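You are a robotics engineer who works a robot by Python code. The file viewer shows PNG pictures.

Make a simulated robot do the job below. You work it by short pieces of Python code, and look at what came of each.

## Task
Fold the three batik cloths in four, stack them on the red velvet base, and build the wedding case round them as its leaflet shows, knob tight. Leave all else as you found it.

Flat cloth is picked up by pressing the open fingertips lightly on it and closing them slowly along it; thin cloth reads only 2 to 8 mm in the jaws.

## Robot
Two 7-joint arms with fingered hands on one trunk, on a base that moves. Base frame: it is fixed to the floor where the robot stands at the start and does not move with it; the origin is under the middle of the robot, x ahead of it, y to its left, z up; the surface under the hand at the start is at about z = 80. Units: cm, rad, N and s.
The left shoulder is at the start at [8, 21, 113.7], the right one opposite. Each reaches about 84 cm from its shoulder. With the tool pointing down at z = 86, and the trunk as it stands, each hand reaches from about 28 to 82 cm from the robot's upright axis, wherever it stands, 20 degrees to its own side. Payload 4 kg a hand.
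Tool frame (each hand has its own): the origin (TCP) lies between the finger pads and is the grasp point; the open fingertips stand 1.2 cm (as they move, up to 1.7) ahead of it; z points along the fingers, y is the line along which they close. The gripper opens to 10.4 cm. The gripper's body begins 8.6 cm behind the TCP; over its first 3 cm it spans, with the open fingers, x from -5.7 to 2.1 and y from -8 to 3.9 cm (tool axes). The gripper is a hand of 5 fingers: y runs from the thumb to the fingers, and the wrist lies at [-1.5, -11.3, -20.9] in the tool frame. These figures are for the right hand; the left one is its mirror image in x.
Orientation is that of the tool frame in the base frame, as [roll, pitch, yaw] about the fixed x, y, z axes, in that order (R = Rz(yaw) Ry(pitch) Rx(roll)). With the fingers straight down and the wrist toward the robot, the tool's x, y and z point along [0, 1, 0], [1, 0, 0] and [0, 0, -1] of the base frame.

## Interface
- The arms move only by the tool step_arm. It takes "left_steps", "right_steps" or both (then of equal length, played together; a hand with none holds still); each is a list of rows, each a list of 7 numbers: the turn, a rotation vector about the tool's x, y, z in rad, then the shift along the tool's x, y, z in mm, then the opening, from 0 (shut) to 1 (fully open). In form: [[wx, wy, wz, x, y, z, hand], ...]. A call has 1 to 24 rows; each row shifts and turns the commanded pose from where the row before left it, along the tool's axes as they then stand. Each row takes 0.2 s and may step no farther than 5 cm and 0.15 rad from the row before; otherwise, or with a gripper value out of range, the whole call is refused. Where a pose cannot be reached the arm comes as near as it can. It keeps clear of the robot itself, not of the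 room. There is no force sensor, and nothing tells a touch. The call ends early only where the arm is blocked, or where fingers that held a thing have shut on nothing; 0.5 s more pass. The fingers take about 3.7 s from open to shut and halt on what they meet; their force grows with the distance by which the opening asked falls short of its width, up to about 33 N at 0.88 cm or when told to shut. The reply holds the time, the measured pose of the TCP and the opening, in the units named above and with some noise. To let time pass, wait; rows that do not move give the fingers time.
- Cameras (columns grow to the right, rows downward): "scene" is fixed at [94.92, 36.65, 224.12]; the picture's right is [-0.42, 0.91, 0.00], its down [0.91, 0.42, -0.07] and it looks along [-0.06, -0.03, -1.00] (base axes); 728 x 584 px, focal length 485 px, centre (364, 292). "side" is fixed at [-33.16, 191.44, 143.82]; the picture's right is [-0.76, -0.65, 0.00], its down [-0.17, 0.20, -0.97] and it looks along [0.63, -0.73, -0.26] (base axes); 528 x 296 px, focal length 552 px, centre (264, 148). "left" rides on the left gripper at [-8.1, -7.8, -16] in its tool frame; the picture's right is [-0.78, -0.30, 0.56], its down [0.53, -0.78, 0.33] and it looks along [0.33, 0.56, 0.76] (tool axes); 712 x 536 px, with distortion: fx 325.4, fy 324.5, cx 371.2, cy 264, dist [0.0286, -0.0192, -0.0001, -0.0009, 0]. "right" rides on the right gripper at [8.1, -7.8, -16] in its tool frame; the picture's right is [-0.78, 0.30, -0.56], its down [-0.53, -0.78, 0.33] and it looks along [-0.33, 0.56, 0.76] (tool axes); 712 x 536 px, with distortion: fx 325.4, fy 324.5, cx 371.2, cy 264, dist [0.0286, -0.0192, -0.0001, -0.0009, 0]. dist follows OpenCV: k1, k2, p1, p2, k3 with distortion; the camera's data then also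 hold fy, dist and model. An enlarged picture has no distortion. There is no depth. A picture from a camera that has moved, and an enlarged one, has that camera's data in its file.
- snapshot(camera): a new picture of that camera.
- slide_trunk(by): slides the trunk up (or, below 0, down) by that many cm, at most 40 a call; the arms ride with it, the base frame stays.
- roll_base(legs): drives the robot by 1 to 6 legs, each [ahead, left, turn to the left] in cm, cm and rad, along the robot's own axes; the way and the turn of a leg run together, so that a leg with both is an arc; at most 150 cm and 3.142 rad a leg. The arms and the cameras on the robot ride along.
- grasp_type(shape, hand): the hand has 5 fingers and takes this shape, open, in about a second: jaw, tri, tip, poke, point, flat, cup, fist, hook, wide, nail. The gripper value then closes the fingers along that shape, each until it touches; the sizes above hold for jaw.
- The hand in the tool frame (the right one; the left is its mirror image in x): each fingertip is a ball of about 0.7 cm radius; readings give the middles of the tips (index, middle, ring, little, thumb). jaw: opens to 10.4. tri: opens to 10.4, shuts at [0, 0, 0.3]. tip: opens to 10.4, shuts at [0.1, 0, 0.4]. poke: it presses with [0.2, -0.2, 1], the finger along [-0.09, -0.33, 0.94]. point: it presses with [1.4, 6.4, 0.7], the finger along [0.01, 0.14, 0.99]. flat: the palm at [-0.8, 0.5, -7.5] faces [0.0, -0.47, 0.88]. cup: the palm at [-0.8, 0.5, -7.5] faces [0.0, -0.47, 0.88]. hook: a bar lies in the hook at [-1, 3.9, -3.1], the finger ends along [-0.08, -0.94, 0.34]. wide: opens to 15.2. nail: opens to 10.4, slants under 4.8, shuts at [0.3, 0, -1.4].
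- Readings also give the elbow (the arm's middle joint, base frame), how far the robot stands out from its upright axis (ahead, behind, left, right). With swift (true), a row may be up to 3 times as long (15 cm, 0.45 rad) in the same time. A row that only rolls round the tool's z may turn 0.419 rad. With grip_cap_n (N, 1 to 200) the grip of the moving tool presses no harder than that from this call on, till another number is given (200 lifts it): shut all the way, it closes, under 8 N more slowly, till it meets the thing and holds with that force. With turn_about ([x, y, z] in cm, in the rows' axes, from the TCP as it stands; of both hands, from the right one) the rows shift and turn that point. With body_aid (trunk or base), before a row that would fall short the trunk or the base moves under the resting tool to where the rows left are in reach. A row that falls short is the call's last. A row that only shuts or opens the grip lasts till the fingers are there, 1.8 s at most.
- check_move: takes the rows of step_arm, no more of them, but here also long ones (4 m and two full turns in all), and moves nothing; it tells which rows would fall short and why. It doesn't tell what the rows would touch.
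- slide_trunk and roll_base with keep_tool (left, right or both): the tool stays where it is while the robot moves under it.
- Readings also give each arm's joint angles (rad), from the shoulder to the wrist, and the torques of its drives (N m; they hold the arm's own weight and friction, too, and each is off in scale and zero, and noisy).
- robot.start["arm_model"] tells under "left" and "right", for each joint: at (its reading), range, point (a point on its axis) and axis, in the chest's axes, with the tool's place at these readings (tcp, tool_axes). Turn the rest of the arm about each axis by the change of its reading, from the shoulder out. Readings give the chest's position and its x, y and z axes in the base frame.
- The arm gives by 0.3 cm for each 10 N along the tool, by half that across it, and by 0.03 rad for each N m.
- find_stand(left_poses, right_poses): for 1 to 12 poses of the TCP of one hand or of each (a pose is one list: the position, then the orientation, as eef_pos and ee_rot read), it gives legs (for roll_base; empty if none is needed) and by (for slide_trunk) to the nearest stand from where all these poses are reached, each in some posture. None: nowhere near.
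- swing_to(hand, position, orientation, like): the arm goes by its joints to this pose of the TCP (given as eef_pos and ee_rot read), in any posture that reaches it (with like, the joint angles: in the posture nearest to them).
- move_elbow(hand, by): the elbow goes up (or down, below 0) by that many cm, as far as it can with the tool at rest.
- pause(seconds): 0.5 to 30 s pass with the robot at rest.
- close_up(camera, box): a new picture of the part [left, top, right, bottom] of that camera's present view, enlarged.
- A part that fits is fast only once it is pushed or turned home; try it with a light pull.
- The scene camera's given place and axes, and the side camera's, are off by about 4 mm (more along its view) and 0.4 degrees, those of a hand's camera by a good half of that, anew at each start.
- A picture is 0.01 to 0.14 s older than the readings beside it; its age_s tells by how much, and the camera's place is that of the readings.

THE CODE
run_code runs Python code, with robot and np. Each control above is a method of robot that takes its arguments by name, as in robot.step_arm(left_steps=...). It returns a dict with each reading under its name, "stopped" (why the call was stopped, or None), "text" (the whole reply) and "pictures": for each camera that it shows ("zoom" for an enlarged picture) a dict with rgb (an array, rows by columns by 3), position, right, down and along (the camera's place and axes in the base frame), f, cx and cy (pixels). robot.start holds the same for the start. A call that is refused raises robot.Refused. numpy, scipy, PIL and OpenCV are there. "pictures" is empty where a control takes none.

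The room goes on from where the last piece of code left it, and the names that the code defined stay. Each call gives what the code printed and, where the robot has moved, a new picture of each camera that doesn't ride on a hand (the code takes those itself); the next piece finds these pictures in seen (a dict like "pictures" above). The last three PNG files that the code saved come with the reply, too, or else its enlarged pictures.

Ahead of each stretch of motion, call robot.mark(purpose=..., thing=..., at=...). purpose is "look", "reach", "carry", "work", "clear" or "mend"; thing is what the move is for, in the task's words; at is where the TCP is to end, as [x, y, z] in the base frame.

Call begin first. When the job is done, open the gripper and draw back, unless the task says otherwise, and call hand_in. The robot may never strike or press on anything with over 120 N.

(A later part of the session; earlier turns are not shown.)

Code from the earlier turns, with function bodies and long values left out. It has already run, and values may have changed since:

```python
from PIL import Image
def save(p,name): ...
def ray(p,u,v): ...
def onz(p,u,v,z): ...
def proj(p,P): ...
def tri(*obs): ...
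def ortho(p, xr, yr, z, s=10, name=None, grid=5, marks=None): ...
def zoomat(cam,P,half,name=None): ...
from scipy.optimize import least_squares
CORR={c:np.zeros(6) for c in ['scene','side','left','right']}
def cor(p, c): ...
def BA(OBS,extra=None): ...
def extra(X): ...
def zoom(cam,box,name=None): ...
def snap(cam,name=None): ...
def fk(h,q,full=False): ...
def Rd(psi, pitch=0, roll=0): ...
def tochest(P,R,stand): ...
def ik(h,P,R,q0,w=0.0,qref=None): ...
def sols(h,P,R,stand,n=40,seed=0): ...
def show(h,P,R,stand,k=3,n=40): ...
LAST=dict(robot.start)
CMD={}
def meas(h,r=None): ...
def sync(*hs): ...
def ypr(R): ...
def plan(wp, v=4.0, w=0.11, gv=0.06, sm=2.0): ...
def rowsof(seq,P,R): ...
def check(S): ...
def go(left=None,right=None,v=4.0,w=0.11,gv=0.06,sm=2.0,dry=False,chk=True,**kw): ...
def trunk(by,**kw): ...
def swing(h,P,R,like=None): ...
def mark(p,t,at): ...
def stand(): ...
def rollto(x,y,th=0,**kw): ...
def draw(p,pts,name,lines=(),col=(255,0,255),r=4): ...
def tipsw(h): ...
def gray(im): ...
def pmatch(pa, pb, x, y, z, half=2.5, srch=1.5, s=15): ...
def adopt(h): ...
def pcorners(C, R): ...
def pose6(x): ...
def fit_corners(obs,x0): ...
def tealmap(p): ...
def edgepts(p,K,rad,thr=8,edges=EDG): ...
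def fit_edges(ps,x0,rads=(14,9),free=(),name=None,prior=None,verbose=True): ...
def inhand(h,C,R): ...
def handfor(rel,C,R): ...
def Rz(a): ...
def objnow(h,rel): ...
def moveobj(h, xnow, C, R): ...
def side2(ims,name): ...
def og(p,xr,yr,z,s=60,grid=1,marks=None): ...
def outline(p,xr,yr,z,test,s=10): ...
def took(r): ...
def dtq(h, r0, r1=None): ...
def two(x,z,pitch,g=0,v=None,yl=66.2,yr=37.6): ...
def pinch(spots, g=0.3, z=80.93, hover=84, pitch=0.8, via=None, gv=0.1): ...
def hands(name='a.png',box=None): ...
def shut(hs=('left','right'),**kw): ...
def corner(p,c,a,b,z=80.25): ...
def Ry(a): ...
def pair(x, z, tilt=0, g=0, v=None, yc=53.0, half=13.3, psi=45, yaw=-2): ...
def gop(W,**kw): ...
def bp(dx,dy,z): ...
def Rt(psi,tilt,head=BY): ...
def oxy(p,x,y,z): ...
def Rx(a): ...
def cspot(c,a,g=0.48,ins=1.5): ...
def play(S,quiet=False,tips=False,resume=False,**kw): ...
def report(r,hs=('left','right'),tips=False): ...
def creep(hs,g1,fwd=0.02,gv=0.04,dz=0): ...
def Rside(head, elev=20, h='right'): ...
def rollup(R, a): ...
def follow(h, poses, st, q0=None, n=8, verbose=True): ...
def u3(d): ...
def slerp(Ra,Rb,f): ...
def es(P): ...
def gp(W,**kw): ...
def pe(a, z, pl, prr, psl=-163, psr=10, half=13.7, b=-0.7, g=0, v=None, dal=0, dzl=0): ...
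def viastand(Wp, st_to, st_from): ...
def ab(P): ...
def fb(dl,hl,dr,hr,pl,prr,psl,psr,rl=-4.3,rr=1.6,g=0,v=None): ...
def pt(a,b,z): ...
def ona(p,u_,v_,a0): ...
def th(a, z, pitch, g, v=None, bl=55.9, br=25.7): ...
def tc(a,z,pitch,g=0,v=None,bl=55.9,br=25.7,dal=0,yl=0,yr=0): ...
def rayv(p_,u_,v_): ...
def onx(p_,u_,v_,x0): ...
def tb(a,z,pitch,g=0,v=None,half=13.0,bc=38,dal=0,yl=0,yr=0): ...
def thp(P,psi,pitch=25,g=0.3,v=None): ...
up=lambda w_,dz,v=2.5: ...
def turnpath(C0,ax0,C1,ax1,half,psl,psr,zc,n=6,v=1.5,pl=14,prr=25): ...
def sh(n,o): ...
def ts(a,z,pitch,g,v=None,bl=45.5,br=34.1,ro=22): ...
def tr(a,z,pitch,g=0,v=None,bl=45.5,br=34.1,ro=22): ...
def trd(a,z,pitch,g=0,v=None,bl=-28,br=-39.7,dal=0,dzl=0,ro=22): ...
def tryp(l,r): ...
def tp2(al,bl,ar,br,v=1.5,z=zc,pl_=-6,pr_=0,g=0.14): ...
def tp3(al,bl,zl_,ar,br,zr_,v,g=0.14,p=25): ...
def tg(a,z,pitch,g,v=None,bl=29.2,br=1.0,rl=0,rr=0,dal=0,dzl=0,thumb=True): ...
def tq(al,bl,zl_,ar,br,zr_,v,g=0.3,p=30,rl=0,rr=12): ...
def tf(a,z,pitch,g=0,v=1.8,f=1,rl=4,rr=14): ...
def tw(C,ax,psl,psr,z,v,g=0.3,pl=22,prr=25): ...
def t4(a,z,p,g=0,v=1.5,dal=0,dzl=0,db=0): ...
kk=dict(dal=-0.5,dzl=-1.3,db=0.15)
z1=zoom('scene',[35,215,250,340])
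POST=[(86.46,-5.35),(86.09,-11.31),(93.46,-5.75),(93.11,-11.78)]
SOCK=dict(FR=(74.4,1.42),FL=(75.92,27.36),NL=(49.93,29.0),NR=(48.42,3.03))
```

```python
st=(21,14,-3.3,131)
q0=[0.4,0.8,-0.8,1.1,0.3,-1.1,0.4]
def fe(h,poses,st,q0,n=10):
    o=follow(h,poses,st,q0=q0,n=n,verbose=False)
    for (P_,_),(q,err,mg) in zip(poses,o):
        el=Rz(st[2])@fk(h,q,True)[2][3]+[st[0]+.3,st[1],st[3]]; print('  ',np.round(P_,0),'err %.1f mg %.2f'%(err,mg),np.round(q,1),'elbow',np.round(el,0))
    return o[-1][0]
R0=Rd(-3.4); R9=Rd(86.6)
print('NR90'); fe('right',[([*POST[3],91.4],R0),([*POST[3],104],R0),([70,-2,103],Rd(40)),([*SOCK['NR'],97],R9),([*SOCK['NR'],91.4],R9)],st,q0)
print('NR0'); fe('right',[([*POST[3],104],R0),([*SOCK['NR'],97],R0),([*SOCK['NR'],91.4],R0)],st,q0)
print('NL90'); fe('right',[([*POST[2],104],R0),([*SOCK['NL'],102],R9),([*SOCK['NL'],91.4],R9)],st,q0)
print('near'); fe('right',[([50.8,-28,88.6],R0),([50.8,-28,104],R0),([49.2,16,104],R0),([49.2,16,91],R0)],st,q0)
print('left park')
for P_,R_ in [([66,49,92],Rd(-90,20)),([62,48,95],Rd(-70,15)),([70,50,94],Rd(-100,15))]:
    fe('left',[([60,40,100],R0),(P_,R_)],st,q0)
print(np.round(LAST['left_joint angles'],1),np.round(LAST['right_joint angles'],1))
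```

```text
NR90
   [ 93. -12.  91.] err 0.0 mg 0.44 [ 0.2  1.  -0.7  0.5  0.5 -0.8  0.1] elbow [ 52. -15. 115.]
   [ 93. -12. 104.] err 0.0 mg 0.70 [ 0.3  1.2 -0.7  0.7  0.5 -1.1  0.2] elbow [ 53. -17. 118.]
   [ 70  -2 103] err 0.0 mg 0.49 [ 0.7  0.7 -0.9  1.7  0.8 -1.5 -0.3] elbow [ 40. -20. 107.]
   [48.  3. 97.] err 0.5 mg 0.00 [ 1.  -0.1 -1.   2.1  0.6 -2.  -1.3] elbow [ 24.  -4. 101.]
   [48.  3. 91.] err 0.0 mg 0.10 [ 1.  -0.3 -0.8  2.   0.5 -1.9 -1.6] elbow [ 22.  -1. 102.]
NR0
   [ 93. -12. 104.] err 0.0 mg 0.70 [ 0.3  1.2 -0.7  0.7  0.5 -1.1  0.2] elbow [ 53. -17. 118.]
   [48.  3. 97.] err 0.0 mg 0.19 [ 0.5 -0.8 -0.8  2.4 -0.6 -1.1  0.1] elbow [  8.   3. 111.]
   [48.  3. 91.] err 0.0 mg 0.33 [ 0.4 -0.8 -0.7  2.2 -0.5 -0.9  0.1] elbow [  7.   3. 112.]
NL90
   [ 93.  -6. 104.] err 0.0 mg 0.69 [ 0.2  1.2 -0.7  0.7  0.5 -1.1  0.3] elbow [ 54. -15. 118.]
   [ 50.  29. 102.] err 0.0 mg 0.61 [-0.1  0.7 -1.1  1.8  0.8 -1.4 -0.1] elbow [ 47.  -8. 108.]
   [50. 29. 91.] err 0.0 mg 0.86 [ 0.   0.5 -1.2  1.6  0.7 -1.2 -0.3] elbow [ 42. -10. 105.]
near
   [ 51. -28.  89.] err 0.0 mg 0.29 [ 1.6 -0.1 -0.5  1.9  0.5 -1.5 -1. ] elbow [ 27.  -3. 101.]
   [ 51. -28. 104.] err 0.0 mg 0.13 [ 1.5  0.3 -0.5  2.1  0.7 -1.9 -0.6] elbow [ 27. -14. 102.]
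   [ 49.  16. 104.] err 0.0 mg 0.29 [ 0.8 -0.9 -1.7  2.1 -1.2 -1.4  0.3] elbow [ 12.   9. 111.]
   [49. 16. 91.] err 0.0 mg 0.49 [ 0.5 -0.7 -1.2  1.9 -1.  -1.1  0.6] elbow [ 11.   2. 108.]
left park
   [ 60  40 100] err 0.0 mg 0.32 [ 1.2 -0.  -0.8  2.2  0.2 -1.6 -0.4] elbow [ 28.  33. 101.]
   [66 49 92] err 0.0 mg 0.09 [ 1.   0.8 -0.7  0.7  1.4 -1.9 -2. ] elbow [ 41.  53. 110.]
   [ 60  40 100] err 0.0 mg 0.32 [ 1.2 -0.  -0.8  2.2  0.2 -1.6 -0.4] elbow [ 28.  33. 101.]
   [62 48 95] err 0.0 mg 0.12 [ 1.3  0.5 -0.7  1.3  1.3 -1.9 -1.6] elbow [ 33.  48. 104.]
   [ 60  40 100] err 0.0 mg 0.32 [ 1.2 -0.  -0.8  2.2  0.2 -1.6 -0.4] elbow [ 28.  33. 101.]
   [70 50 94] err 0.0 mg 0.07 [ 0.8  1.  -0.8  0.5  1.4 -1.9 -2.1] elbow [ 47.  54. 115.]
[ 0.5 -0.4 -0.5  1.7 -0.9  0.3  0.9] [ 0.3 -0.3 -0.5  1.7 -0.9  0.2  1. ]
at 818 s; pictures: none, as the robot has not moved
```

```python
S1=(20,12,-3.3,126); S2=(2,12,-3.3,126)
st=stand()
wr=viastand((np.array([*POST[0],96.5]),Rd(-3.4),0.42),S1,st); wl=viastand((np.array([62,50,97.]),Rd(-35,28),0.3),S1,st)
for ro_l,ro_r in [(10,12),(5,8),(15,15),(0,5)]:
    m1=tg(6.5,96,40,.3,None,bl=-20,br=-45,rl=ro_l,rr=ro_r,thumb=False)
    print(ro_l,ro_r); tryp([m1[0],wl],[m1[1],wr])
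    fe('left',[m1[0][:2],wl[:2]],st,None,n=20); fe('right',[m1[1][:2],wr[:2]],st,None,n=20)
```

```text
10 12
12 True every row is in reach
   [50. 32. 96.] err 0.0 mg 0.49 [-1.4 -0.5  1.   2.1 -0.4 -0.5  1. ] elbow [ 4. 55. 98.]
   [41. 57. 97.] err 0.0 mg 0.00 [-1.1 -1.2  1.5  1.7 -1.   0.9  1.9] elbow [ -4.  64. 111.]
   [48.  7. 96.] err 0.0 mg 0.53 [-1.  -0.2  0.6  2.  -0.4 -0.6  0.7] elbow [-0. -9. 94.]
   [65.  1. 96.] err 0.0 mg 0.72 [-0.5  1.   0.7  1.1 -0.5 -1.3 -0.2] elbow [ 28.   8. 105.]
5 8
12 True every row is in reach
   [50. 32. 96.] err 0.0 mg 0.49 [-1.1 -0.3  0.8  2.1 -0.4 -0.6  0.7] elbow [ 2. 49. 95.]
   [41. 57. 97.] err 0.0 mg 0.01 [-1.1 -1.1  1.5  1.7 -1.   0.9  1.9] elbow [ -4.  64. 111.]
   [48.  7. 96.] err 0.0 mg 0.53 [-0.7 -0.2  0.3  2.  -0.5 -0.6  0.7] elbow [-0. -7. 94.]
   [65.  1. 96.] err 0.0 mg 0.67 [-0.4  0.9  0.4  1.1 -0.3 -1.3 -0.1] elbow [ 28.   5. 104.]
15 15
12 True every row is in reach
   [50. 32. 96.] err 0.0 mg 0.31 [ 0.4 -0.2 -0.2  2.  -2.5  0.6  2.7] elbow [ 0. 37. 94.]
   [41. 57. 97.] err 0.0 mg 0.08 [ 0.8  0.4  0.3  1.7 -2.   1.9  1.9] elbow [15. 46. 95.]
   [48.  7. 96.] err 0.0 mg 0.54 [-1.2 -0.3  0.8  2.  -0.3 -0.5  0.8] elbow [  0. -11.  95.]
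   [65.  1. 96.] err 0.0 mg 0.77 [-0.5  1.1  0.9  1.1 -0.6 -1.2 -0.3] elbow [ 28.  11. 107.]
0 5
13 True every row is in reach
   [50. 32. 96.] err 0.0 mg 0.49 [-0.8 -0.2  0.5  2.1 -0.5 -0.6  0.6] elbow [ 1. 45. 94.]
   [41. 57. 97.] err 0.0 mg 0.01 [-1.1 -1.1  1.5  1.7 -1.   0.9  1.9] elbow [ -4.  64. 111.]
   [48.  7. 96.] err 0.0 mg 0.54 [-0.6 -0.2  0.1  2.  -0.6 -0.6  0.7] elbow [-0. -6. 94.]
   [65.  1. 96.] err 0.0 mg 0.65 [-0.3  0.9  0.3  1.1 -0.2 -1.4 -0. ] elbow [ 28.   3. 103.]
at 818 s; pictures: scene, side
```

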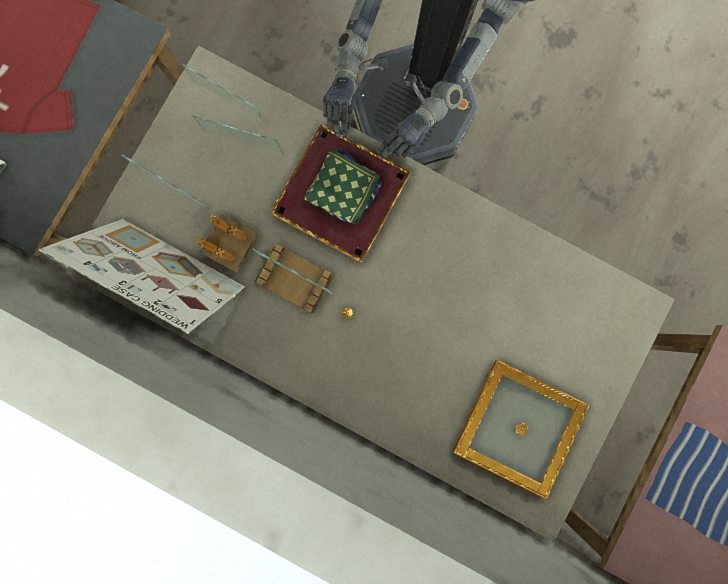

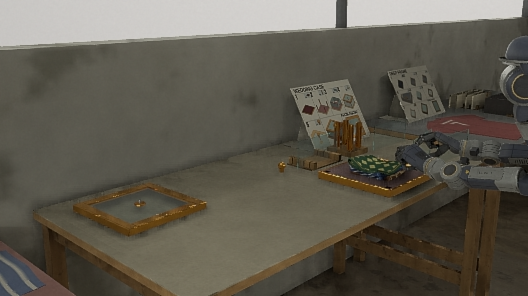

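```python
wl=viastand((np.array([73,47,97.]),Rd(-45,25),0.3),S1,st)
m1=tg(7.5,96,38,.3,None,bl=-21,br=-45,rl=0,rr=3,thumb=False)
ok=tryp([m1[0],wl],[m1[1],wr])
fe('left',[m1[0][:2],wl[:2]],st,None,n=20); fe('right',[m1[1][:2],wr[:2]],st,None,n=20)
if ok:
    mark('reach','post',[*POST[0],91.4])
    go(left=[m1[0],wl],right=[m1[1],wr]); print(LAST['left_elbow'],LAST['right_elbow'])
```

```text
13 True every row is in reach
   [50. 31. 96.] err 0.0 mg 0.52 [-0.8 -0.2  0.5  2.1 -0.4 -0.7  0.5] elbow [ 3. 43. 94.]
   [52. 54. 97.] err 0.0 mg 0.01 [ 0.3  0.8  0.9  1.4  0.6 -2.  -1.4] elbow [ 28.  42. 101.]
   [49.  7. 96.] err 0.0 mg 0.56 [-0.6 -0.1  0.2  2.  -0.6 -0.7  0.6] elbow [ 2. -5. 93.]
   [65.  1. 96.] err 0.0 mg 0.65 [-0.3  0.9  0.3  1.1 -0.2 -1.4 -0. ] elbow [ 28.   2. 103.]
l t823 [51.89 53.71 96.95] ypr [-44.89 -25.13  -0.32] err [-0.    0.08 -0.05] w 2.96 q [ 0.3  0.8  0.9  1.4  0.6 -2.  -1.4]
r t823 [65.42  1.32 96.48] ypr [-3.2   0.02 -0.11] err [ 0.03  0.03 -0.02] w 4.36 q [-0.3  0.9  0.3  1.2 -0.3 -1.4 -0. ]
[28.3, 42.3, 100.7] [27.5, 3.5, 103.0]
at 823 s; pictures: scene, side
```

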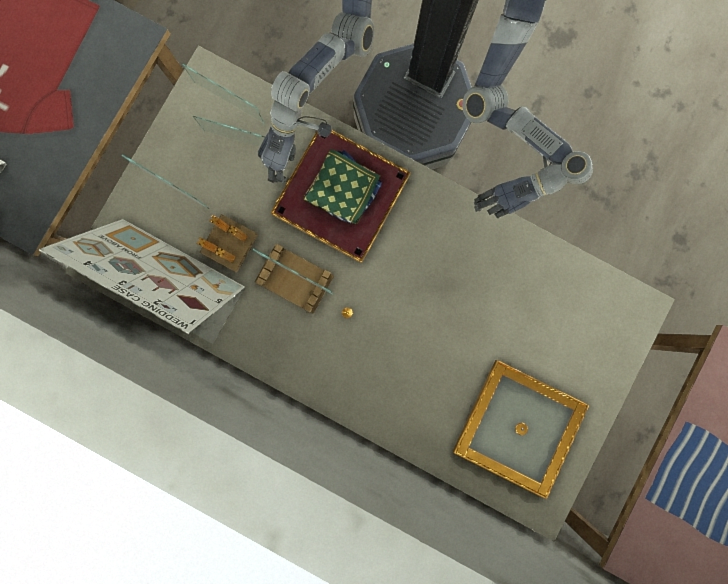

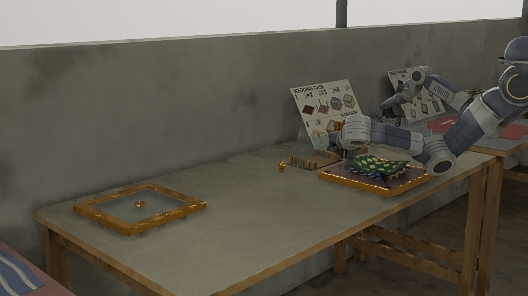

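```python
trunk(3); rollto(20,12,-3.3)
swing('right',[*POST[0],98.5],Rd(-3.4),like=[0.4,0.9,-0.7,1.1,0.3,-1.2,0.4])
print(LAST['left_elbow'],LAST['right_elbow'])
hands('a.png'); zr=zoomat('right',[*POST[0],92],75,'r.png'); pr=snap('right')
```

```text
chest [-0.48, 18.69, 125.97] None
base [ 20.04  12.03  -3.26 125.97] None
r t829 [86.48 -5.4  98.43] ypr [-3.43  0.09 -0.11] err [ 0.02 -0.05 -0.07] w 4.36 q [ 0.3  1.  -0.8  1.1  0.4 -1.3  0.5]
[49.1, 35.7, 103.7] [49.7, -19.3, 109.2]
at 829 s; pictures: scene, side, a.png, r.png
```

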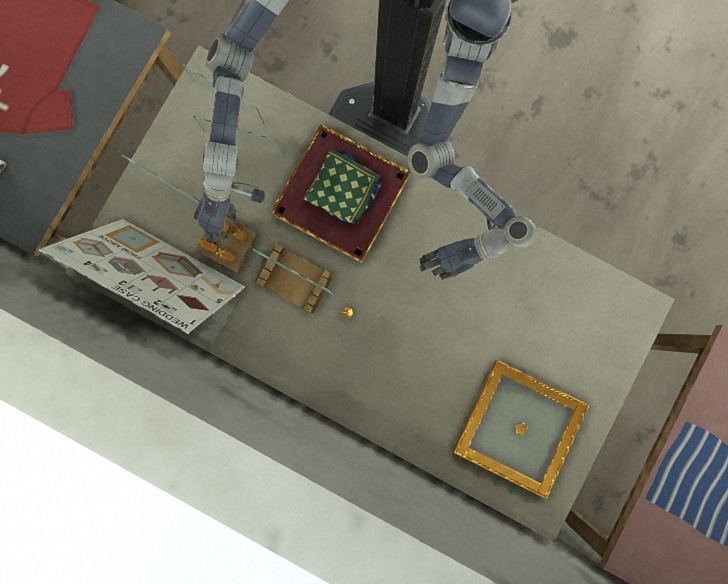

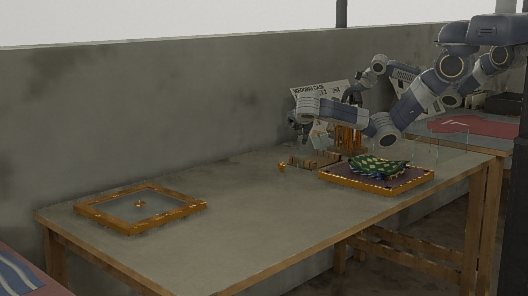

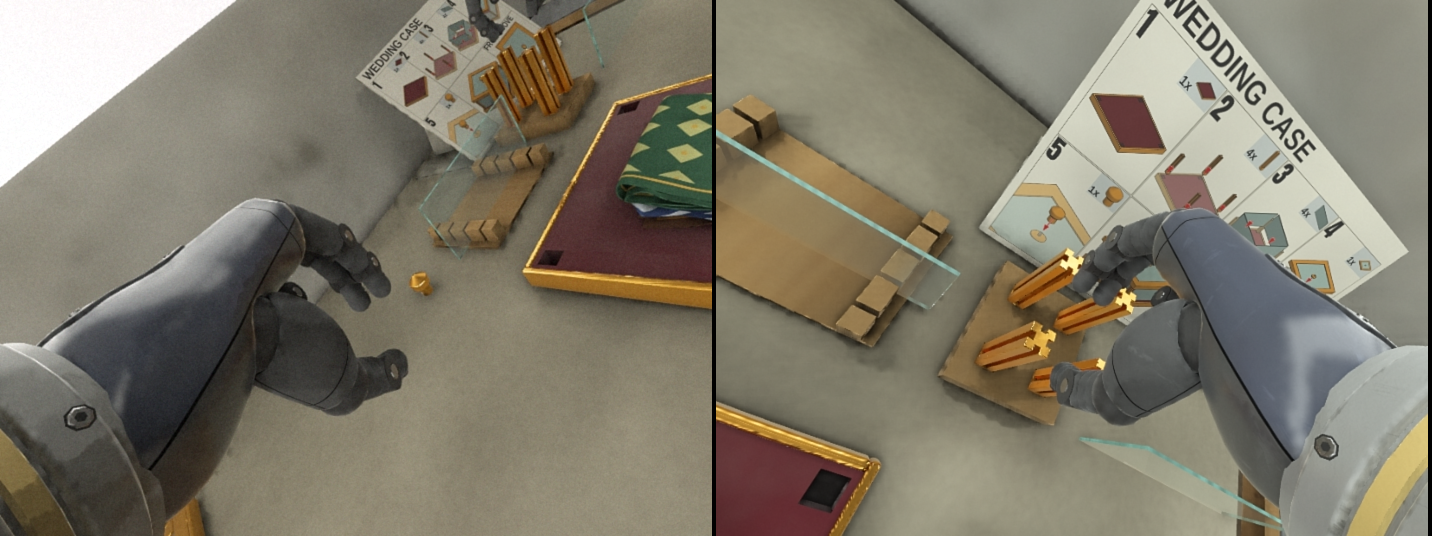

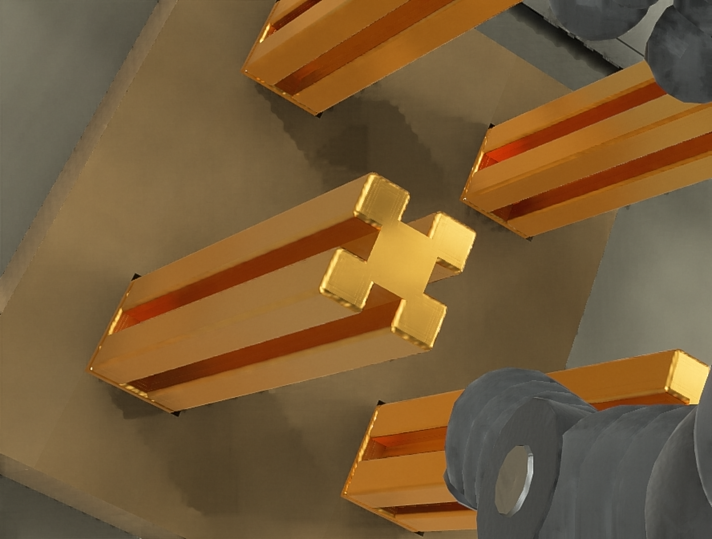

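```python
T4=np.array([onz(zr,u,v,93.4) for u,v in [(371,170),(479,230),(433,353),(317,288)]]); print(np.round(T4,2),T4.mean(0),[round(np.linalg.norm(T4[i]-T4[(i+1)%4]),2) for i in range(4)])
d_=T4[0]-T4[3]+T4[1]-T4[2]; e_=T4[0]-T4[1]+T4[3]-T4[2]; print(np.degrees(np.arctan2(d_[1],d_[0])),np.degrees(np.arctan2(e_[1],e_[0]))-90)
for z in [82.3,82.6,82.9]:
    print(z,np.round([onz(zr,u,v,z) for u,v in [(133,279),(177,414),(87,370)]],2).tolist())
zk=zoomat('right',[*SOCK['FR'],82.6],45,'k.png'); zl=zoomat('left',[88,-8,88],70,'l.png')
```

```text
[[87.48 -4.49 93.4 ]
 [87.38 -6.49 93.4 ]
 [85.37 -6.39 93.4 ]
 [85.53 -4.34 93.4 ]] [86.44 -5.43 93.4 ] [np.float64(2.0), np.float64(2.02), np.float64(2.05), np.float64(1.95)]
-3.528337954193794 -3.5657411998542017
82.3 [[87.46, -4.46, 82.3], [85.38, -6.39, 82.3], [85.5, -4.36, 82.3]]
82.6 [[87.39, -4.39, 82.6], [85.32, -6.31, 82.6], [85.44, -4.29, 82.6]]
82.9 [[87.31, -4.32, 82.9], [85.26, -6.22, 82.9], [85.39, -4.22, 82.9]]
at 829 s; pictures: k.png, l.png
```

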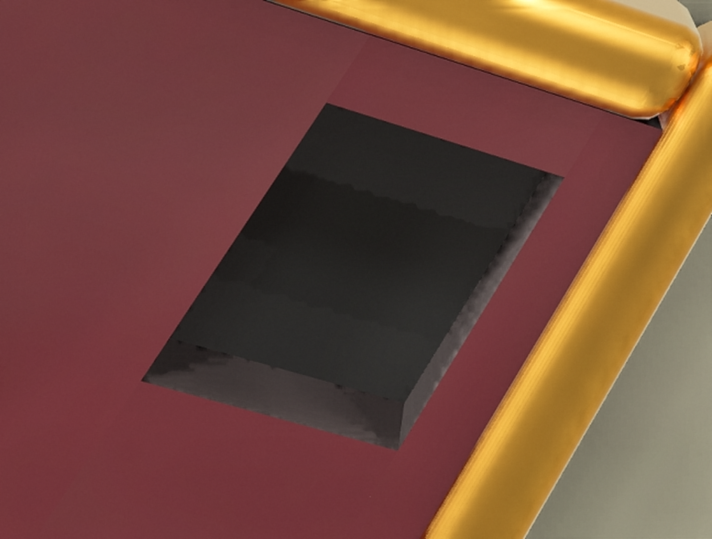

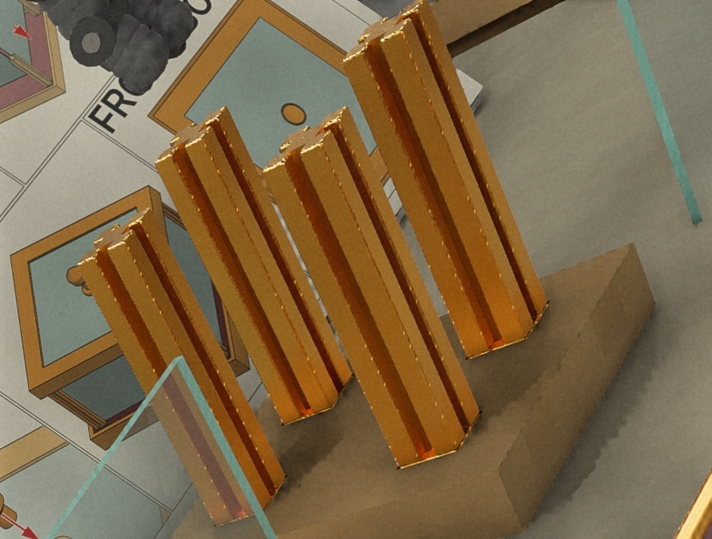

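```python
K4=np.array([onz(zk,u,v,82.6) for u,v in [(327,102),(564,178),(399,450),(141,380)]]); print(np.round(K4,2),K4.mean(0),[round(np.linalg.norm(K4[i]-K4[(i+1)%4]),2) for i in range(4)])
RP=Rd(-3.5)
go(right=[([86.44,-5.42,94.5],RP,0.36,2),([86.44,-5.42,91.3],RP,0.34,1.2)],sm=1,tips=True)
shut(('right',),grip_cap_n=20)
r0=dict(LAST); zr=zoom('right',[250,250,450,400],'r.png')
go(right=[([86.44,-5.42,93.8],None,None,0.8),([86.44,-5.42,95.3],None,None,1)],sm=1,tips=True)
zr=zoom('right',[250,250,450,400],'r2.png'); zl=zoomat('left',[88,-8,89],70,'l.png')
```

```text
[[75.42  2.38 82.6 ]
 [75.28  0.27 82.6 ]
 [73.17  0.39 82.6 ]
 [73.31  2.52 82.6 ]] [74.29  1.39 82.6 ] [np.float64(2.12), np.float64(2.11), np.float64(2.13), np.float64(2.12)]
r t831 [86.46 -5.42 91.29] ypr [-3.43  0.02 -0.23] err [ 0.02  0.   -0.01] w 3.56 q [ 0.3  0.9 -0.9  1.   0.4 -1.1  0.5]
   tips [0.99, 2.41, 0.47] [-0.89, 2.47, 0.5] [0.03, -2.64, 0.25]
r t832 [86.5  -5.44 91.21] ypr [-3.48 -0.02 -0.17] err [ 0.06 -0.02 -0.09] w 1.24 q [ 0.3  0.9 -0.9  1.   0.4 -1.1  0.5]
   tips [0.85, 1.28, 0.41] [-1.05, 1.38, 0.36] [0.03, -1.51, 0.27]
r t834 [86.53 -5.43 95.29] ypr [-3.37 -0.02 -0.23] err [ 0.09 -0.01 -0.01] w 1.28 q [ 0.3  1.  -0.9  1.1  0.4 -1.2  0.5]
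   tips [0.73, 1.34, 0.44] [-0.94, 1.31, 0.4] [-0.11, -1.47, 0.33]
at 834 s; pictures: scene, side, r.png, r2.png, l.png
```

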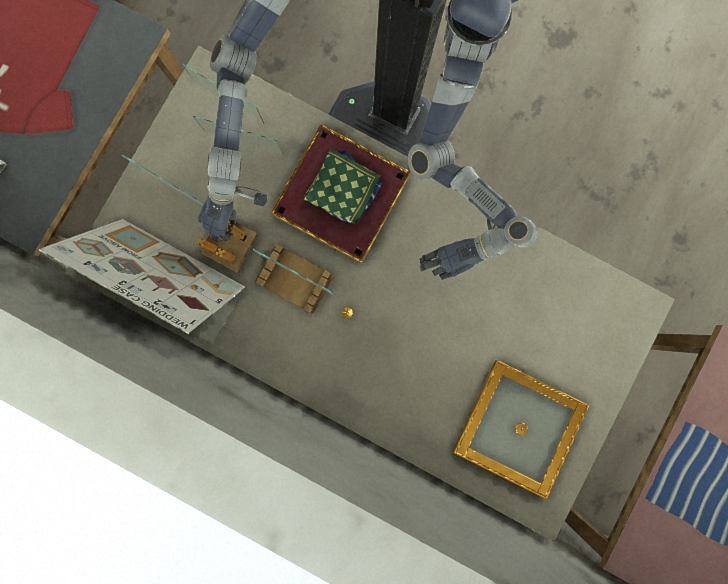

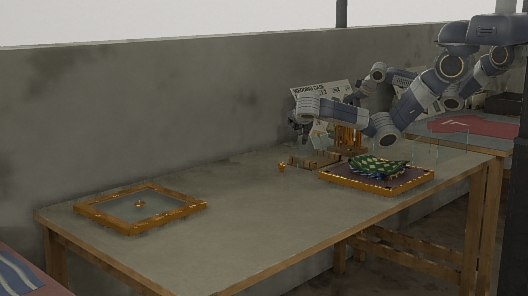

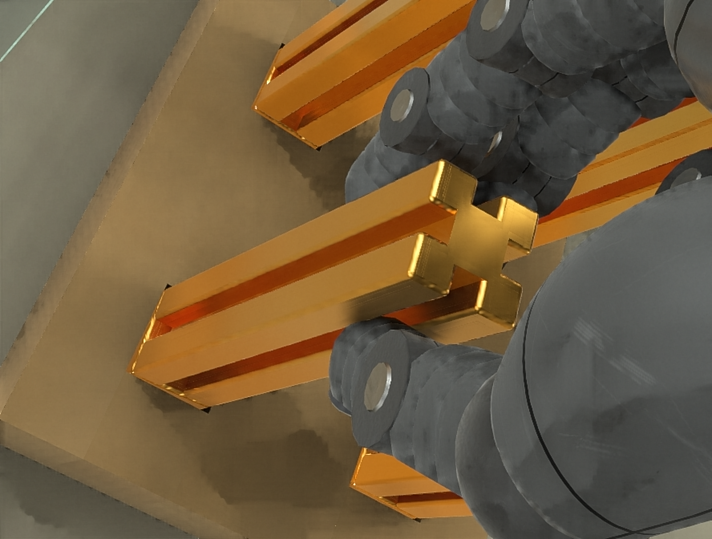

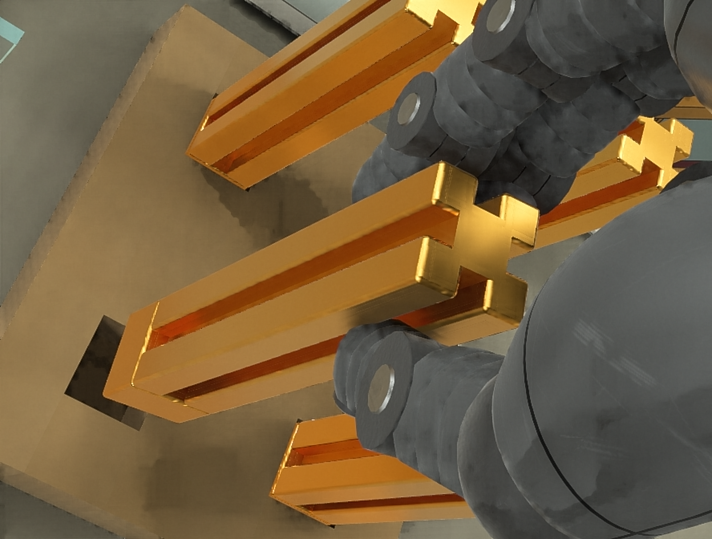

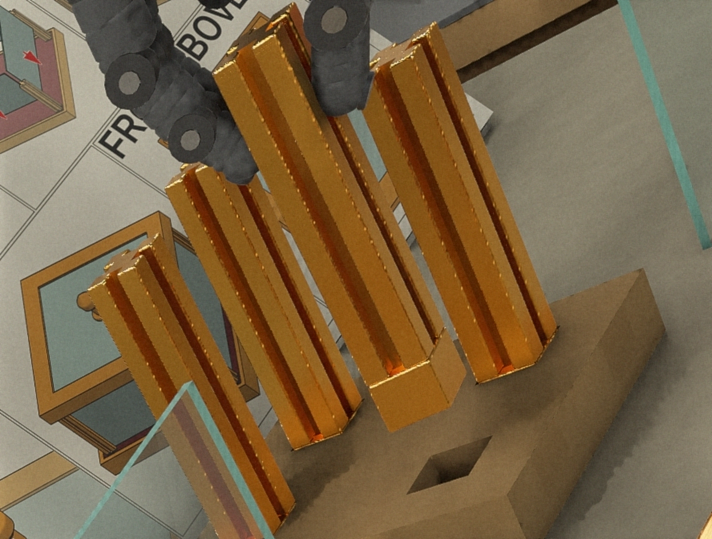

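```python
PLEN=13.0; PFOOT=2.0
def postpts(x,L=None,F=None,hw=0.98):
    L=L or PLEN; F=F or PFOOT; C,R_=pose6(x); K={}
    for n,sx,sy in [('FL',1,1),('FR',1,-1),('NR',-1,-1),('NL',-1,1)]:
        for lv,z in [('b',0),('f',F),('t',L)]: K[lv+n]=C+R_@[sx*hw,sy*hw,z]
    return K
def fitpost(obs,x0,freeL=False,zprior=None):
    # obs: list of (picture,{name:(u,v)},free offset?)
    def res(y):
        K=postpts(y[:6],*(y[9:11] if freeL else (None,None))); r=[]
        for p,dd,fr in obs:
            for k,uv in dd.items(): r+=list((proj(p,K[k]+(y[6:9] if fr else 0))-uv)/2)
        return np.r_[r,y[6:9]/0.15,(y[9:11]-[PLEN,PFOOT])/1,[] if zprior is None else [(y[2]-zprior[0])/zprior[1]]]
    s=least_squares(res,np.r_[x0,0,0,0,PLEN,PFOOT]); print('post',np.round(s.x,2),'rms px',round(2*np.sqrt(np.mean(s.fun**2)),1)); return s.x[:6]
oR=dict(tFL=(443,159),tFR=(541,210),tNL=(413,281),fFL=(158,302),fNL=(132,386),fNR=(212,413),bFL=(131,315),bNL=(103,397),bNR=(178,422))
oL=dict(bFL=(388,433),bNL=(449,407),bNR=(467,372),fFL=(369,387),fNL=(429,361),fNR=(447,327),tFL=(213,70),tNL=(275,36))
x=fitpost([(zr,oR,False),(zl,oL,True)],[86.4,-5.4,84.4,-3.5,0,0],True)
x=fitpost([(zr,oR,False)],[86.4,-5.4,84.4,-3.5,0,0],False)
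```

```text
post [86.23 -5.45 84.8   3.    1.04 -0.31  0.02 -0.03  0.02 12.84  1.74] rms px 1.3
post [86.23 -5.44 84.68  3.29  0.93 -0.4   0.    0.    0.   13.    2.  ] rms px 1.5
at 834 s; pictures: none, as the robot has not moved
```

```python
PLEN=12.85; PFOOT=1.78
x=fitpost([(zr,oR,False),(zl,oL,True)],[86.4,-5.4,84.4,-3.5,0,0])
RB=Rz(-3.42)
P,R=moveobj('right',x,[74.3,1.39,83.3],RB)
mark('carry','post',P-[0,0,2.5])
go(right=[(P+[3,-1.7,1.3],R,None,2.5),(P,R,None,1.2)],sm=1.5,tips=True)
zr=zoom('right',[250,250,450,400],'r.png'); zr2=zoomat('right',[74.3,1.39,83.3],35,'r2.png'); zl=zoomat('left',[74.3,1.39,88],70,'l.png')
```

```text
post [86.22 -5.44 84.79  2.99  1.04 -0.31  0.02 -0.03  0.01 12.85  1.78] rms px 1.3
r t836 [74.37  1.33 93.74] ypr [-9.62 -1.01  0.29] err [ 0.05 -0.   -0.07] w 1.28 q [ 0.3  0.7 -1.   1.6  0.1 -1.5  0.8]
   tips [0.73, 1.34, 0.44] [-0.94, 1.31, 0.4] [-0.11, -1.47, 0.33]
at 836 s; pictures: scene, side, r.png, r2.png, l.png
```

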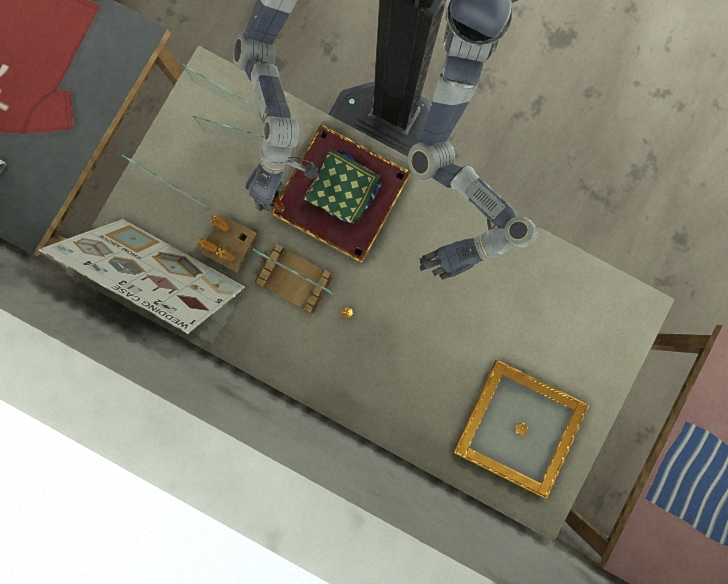

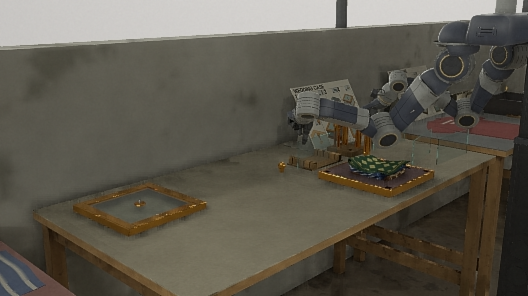

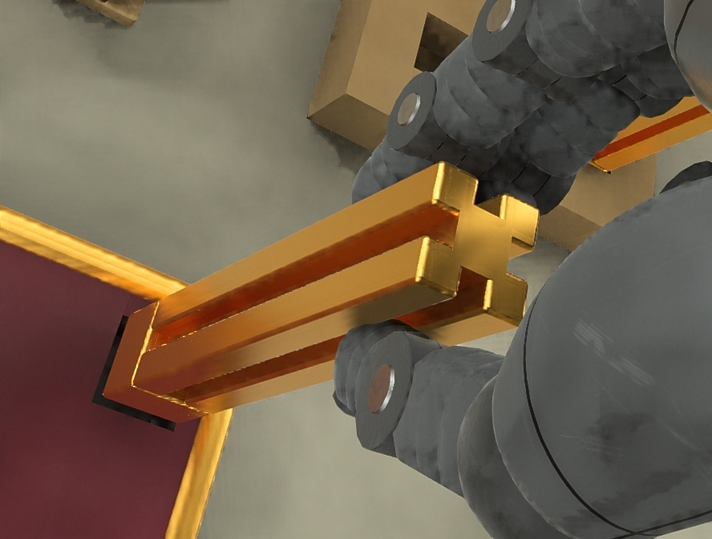

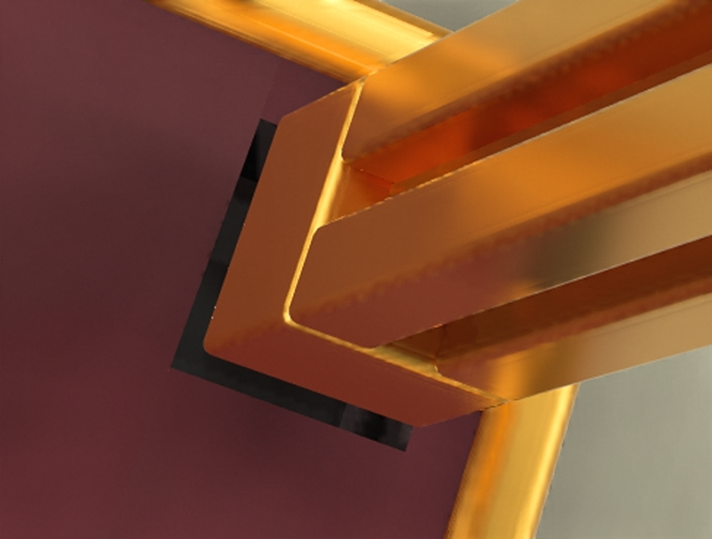

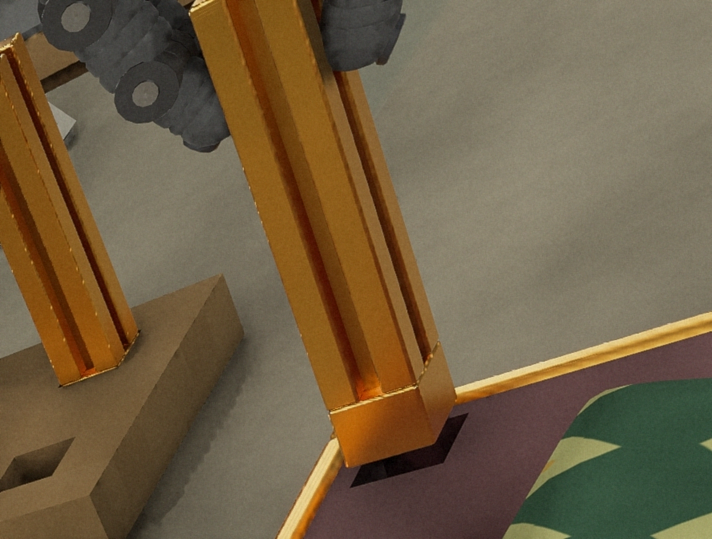

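```python
def sockfit(p,dd):
    def res(y):
        K=postpts([y[0],y[1],82.6,y[2],0,0],hw=1.06); return np.concatenate([(proj(p,K['b'+k])-uv) for k,uv in dd.items()])
    c0=onz(p,*list(dd.values())[0],82.6); s=least_squares(res,[c0[0],c0[1],-3.4]); return s.x,np.sqrt(np.mean(s.fun**2))
def shiftcam(p,d):
    q=dict(p); q['position']=np.array(p['position'])+np.r_[d[:2],0]; return q
sR,e1=sockfit(zr2,dict(FL=(260,119),NL=(169,367),NR=(406,451))); sL,e2=sockfit(zl,dict(FL=(350,487),NL=(443,462),NR=(467,414))); print(sR,e1,sL,e2)
zlc=shiftcam(zl,sR-sL)
x=fitpost([(zr,dict(tFL=(443,159),tFR=(541,210),tNL=(413,281)),False),(zr2,dict(bFL=(281,116),bNL=(201,353),bNR=(416,428),fFL=(358,81),fNL=(285,320),fNR=(503,403)),False),(zlc,dict(bFL=(345,468),bNL=(435,445),bNR=(456,401),fFL=(329,412),fNL=(418,383),fNR=(439,341)),False)],[74.3,1.4,83.3,-3.5,0,0])
print('offset',x[:2]-sR[:2],x[3]-sR[2]); print('in hand',inhand('right',*pose6(x))[0])
```

```text
[74.29  1.34 -3.51] 0.632596202135948 [74.26  1.28 -2.63] 0.8528144123796155
post [74.28  1.43 83.17 -2.99  0.09  0.31  0.    0.    0.   12.85  1.78] rms px 2.3
offset [-0.01  0.09] 0.5137912536091096
in hand [ 0.03 -0.29 10.57]
at 836 s; pictures: none, as the robot has not moved
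```

```python
rel=inhand('right',*pose6(x)); SK=sR.copy(); SK[2]=-3.42
def seat(h,rel,SK,z,v=0.3,quiet=False):
    xn=objnow(h,rel); P,R=moveobj(h,xn,[SK[0],SK[1],z],Rz(SK[2]))
    go(**{h:[(P,R,None,v)]},sm=0,chk=False,quiet=True); xn=objnow(h,rel); print('now',np.round(xn-[SK[0],SK[1],0,SK[2],0,0],2),'z err',round(meas(h)[0][2]-CMD[h][0][2],2)); return xn
seat('right',rel,SK,82.8)
r0=dict(LAST)
xn=seat('right',rel,SK,82.0)
print(dtq('right',r0))
zr2=zoomat('right',[74.3,1.39,83.3],35,'r2.png'); zl=zoomat('left',[74.3,1.39,88],70,'l.png')
```

```text
now [-0.07  0.12 82.89 -0.14  0.09  0.31] z err 0.02
now [ 0.03 -0.11 81.93 -0.09 -0.02 -0.22] z err -0.06
[ 0.69 -0.12  0.73]
at 838 s; pictures: scene, side, r2.png, l.png
```

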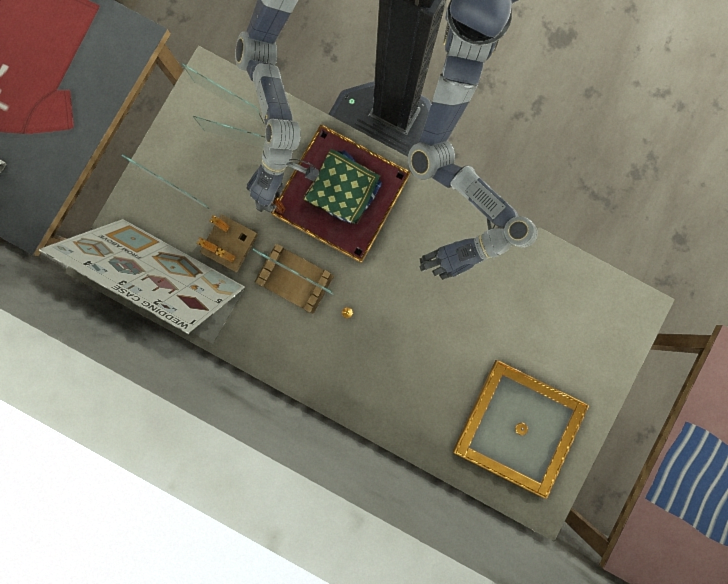

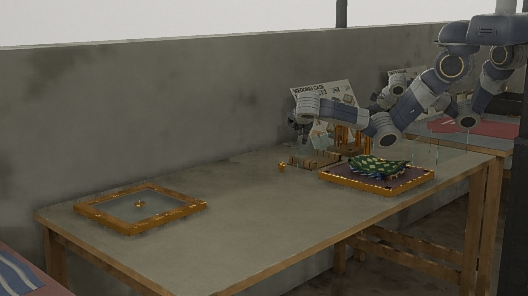

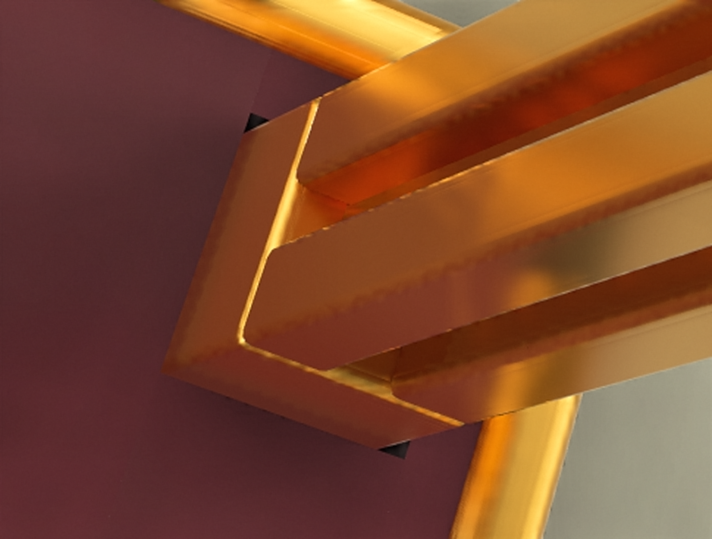

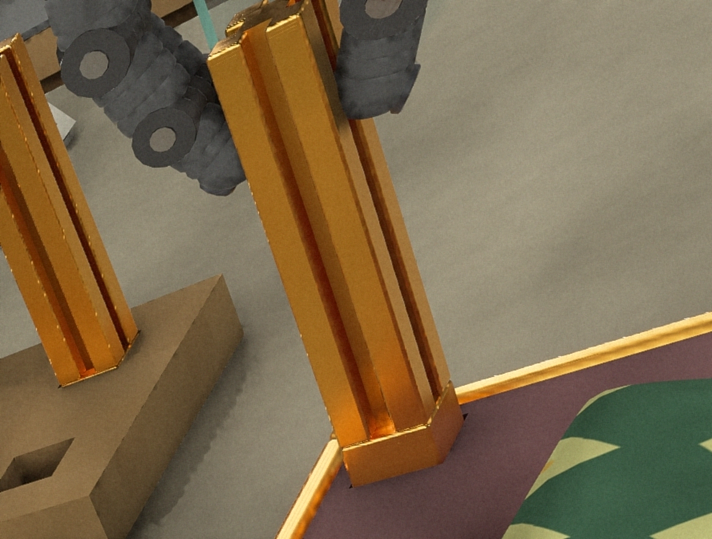

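```python
mark('work','post',CMD['right'][0]-[0,0,1.3])
def push(h,dz,v=0.25,**kw):
    P,R=CMD[h]; go(**{h:[(P-[0,0,dz],R,None,v)]},sm=0,chk=False,quiet=True,**kw)
    print('cmd z %.2f meas z %.2f'%(CMD[h][0][2],meas(h)[0][2]),'post bottom if no slip',np.round(objnow(h,rel),2),'F',np.round(dtq(h,r0),1),'w',LAST[h+'_gripper'] if h+'_gripper' in LAST else '')
push('right',1.0,grip_cap_n=33)
push('right',0.5)
zr=zoom('right',[250,250,450,400],'r.png'); zl=zoomat('left',[74.3,1.39,88],70,'l.png')
```

```text
cmd z 91.56 meas z 91.84 post bottom if no slip [74.41  1.27 81.27 -4.08 -0.39 -0.03] F [ 0.2 -0.2 -5.2] w 
cmd z 91.06 meas z 91.35 post bottom if no slip [74.39  1.29 80.78 -3.91 -0.45 -0.04] F [ 1.6  0.2 -5.3] w
at 840 s; pictures: scene, side, r.png, l.png
```

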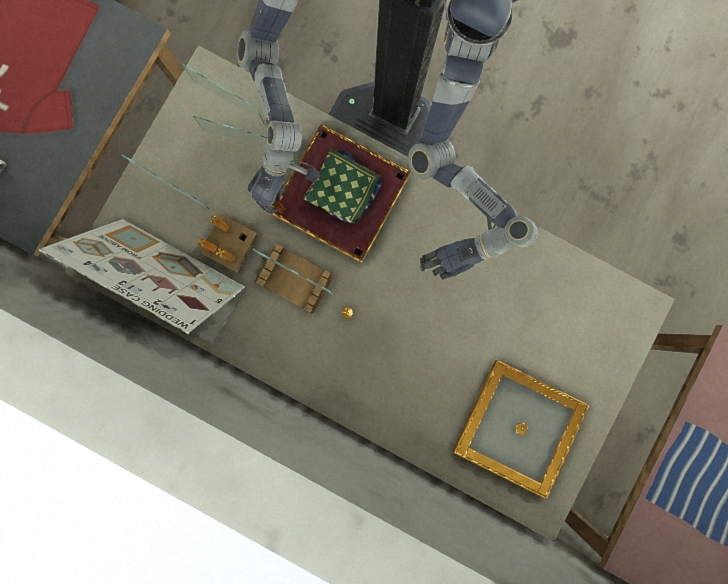

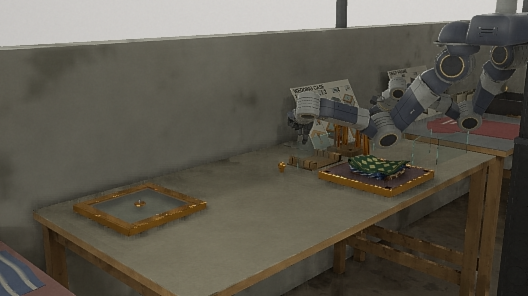

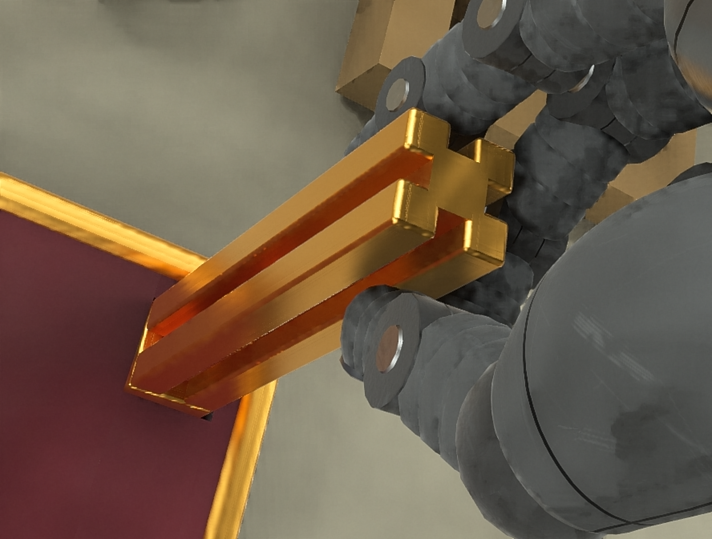

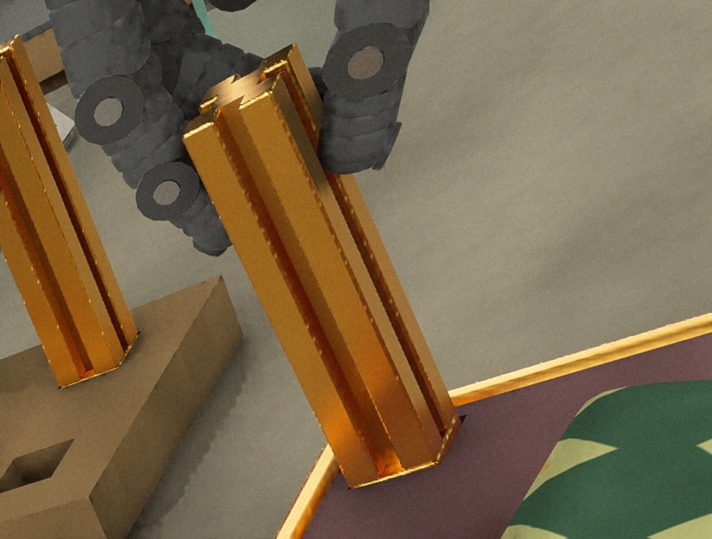

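```python
print({k:v for k,v in LAST.items() if 'right' in k and ('tip' in k or 'open' in k or 'grip' in k)})
P,R=CMD['right']
go(right=[(P+[0,0,0.25],R,0.38)],sm=0,chk=False,gv=0.12,tips=True)
zr=zoom('right',[250,250,450,400],'r.png'); zl=zoomat('left',[74.3,1.39,88],80,'l.png')
```

```text
{'right_gripper_width': 0.48, 'right_fingertips': [[1.18, 1.63, 0.6], [-1.01, -0.53, -0.41], [-2.48, -0.42, -6.63], [-3.72, -0.59, -6.97], [0.12, -0.99, 0.08]]}
r t842 [74.36  1.24 91.24] ypr [-10.12  -1.18  -0.23] err [-0.02 -0.   -0.07] w 3.8 q [ 0.3  0.6 -1.   1.6  0.  -1.4  0.8]
   tips [0.74, 2.67, 0.41] [-0.85, 2.63, 0.38] [-0.07, -2.71, 0.35]
at 842 s; pictures: scene, side, r.png, l.png
```

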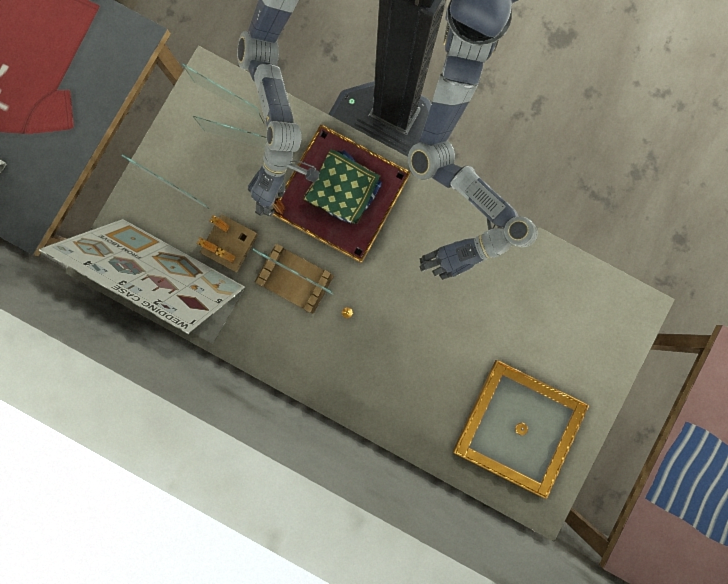

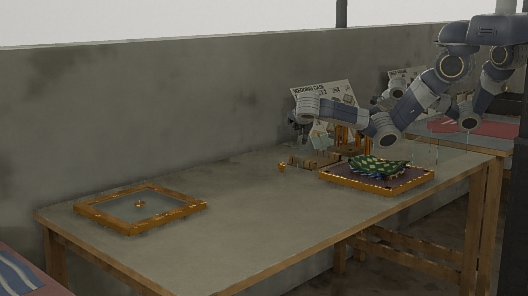

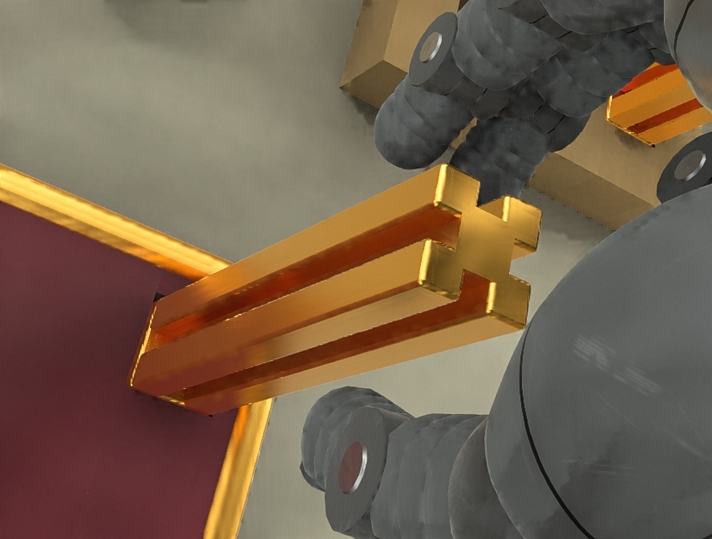

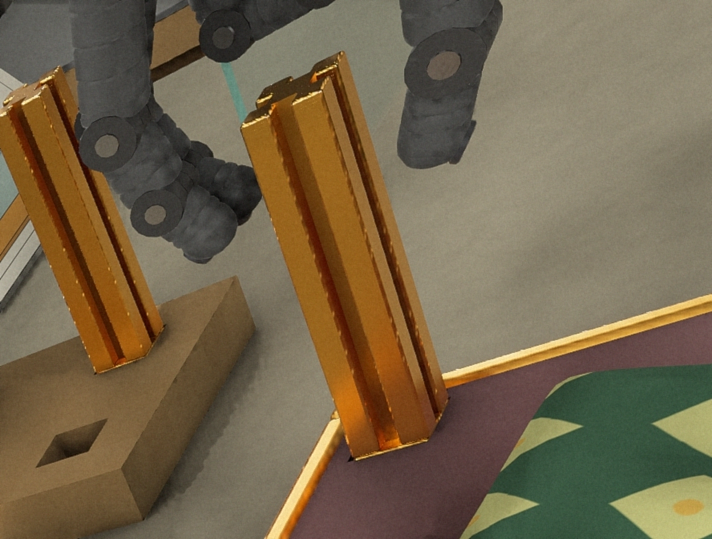

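```python
x=fitpost([(zr,dict(tFL=(445,163),tFR=(543,211),tNL=(415,283),tNR=(526,328),fFL=(157,300),fNL=(129,386),fNR=(211,414)),False),(zl,dict(fFL=(355,458),fNL=(428,438),tFL=(240,128),tNL=(322,88),tNR=(344,51)),True)],[74.3,1.4,80.8,-3.5,0,0])
print(sockfit(zl,dict(FL=(348,461),NR=(449,396))))
```

```text
post [74.26  1.28 80.75 -2.9  -0.08 -0.02 -0.02 -0.08  0.01 12.85  1.78] rms px 1.2
(array([74.26,  1.25, -1.23]), np.float64(0.44070144070111106))
at 842 s; pictures: none, as the robot has not moved
```

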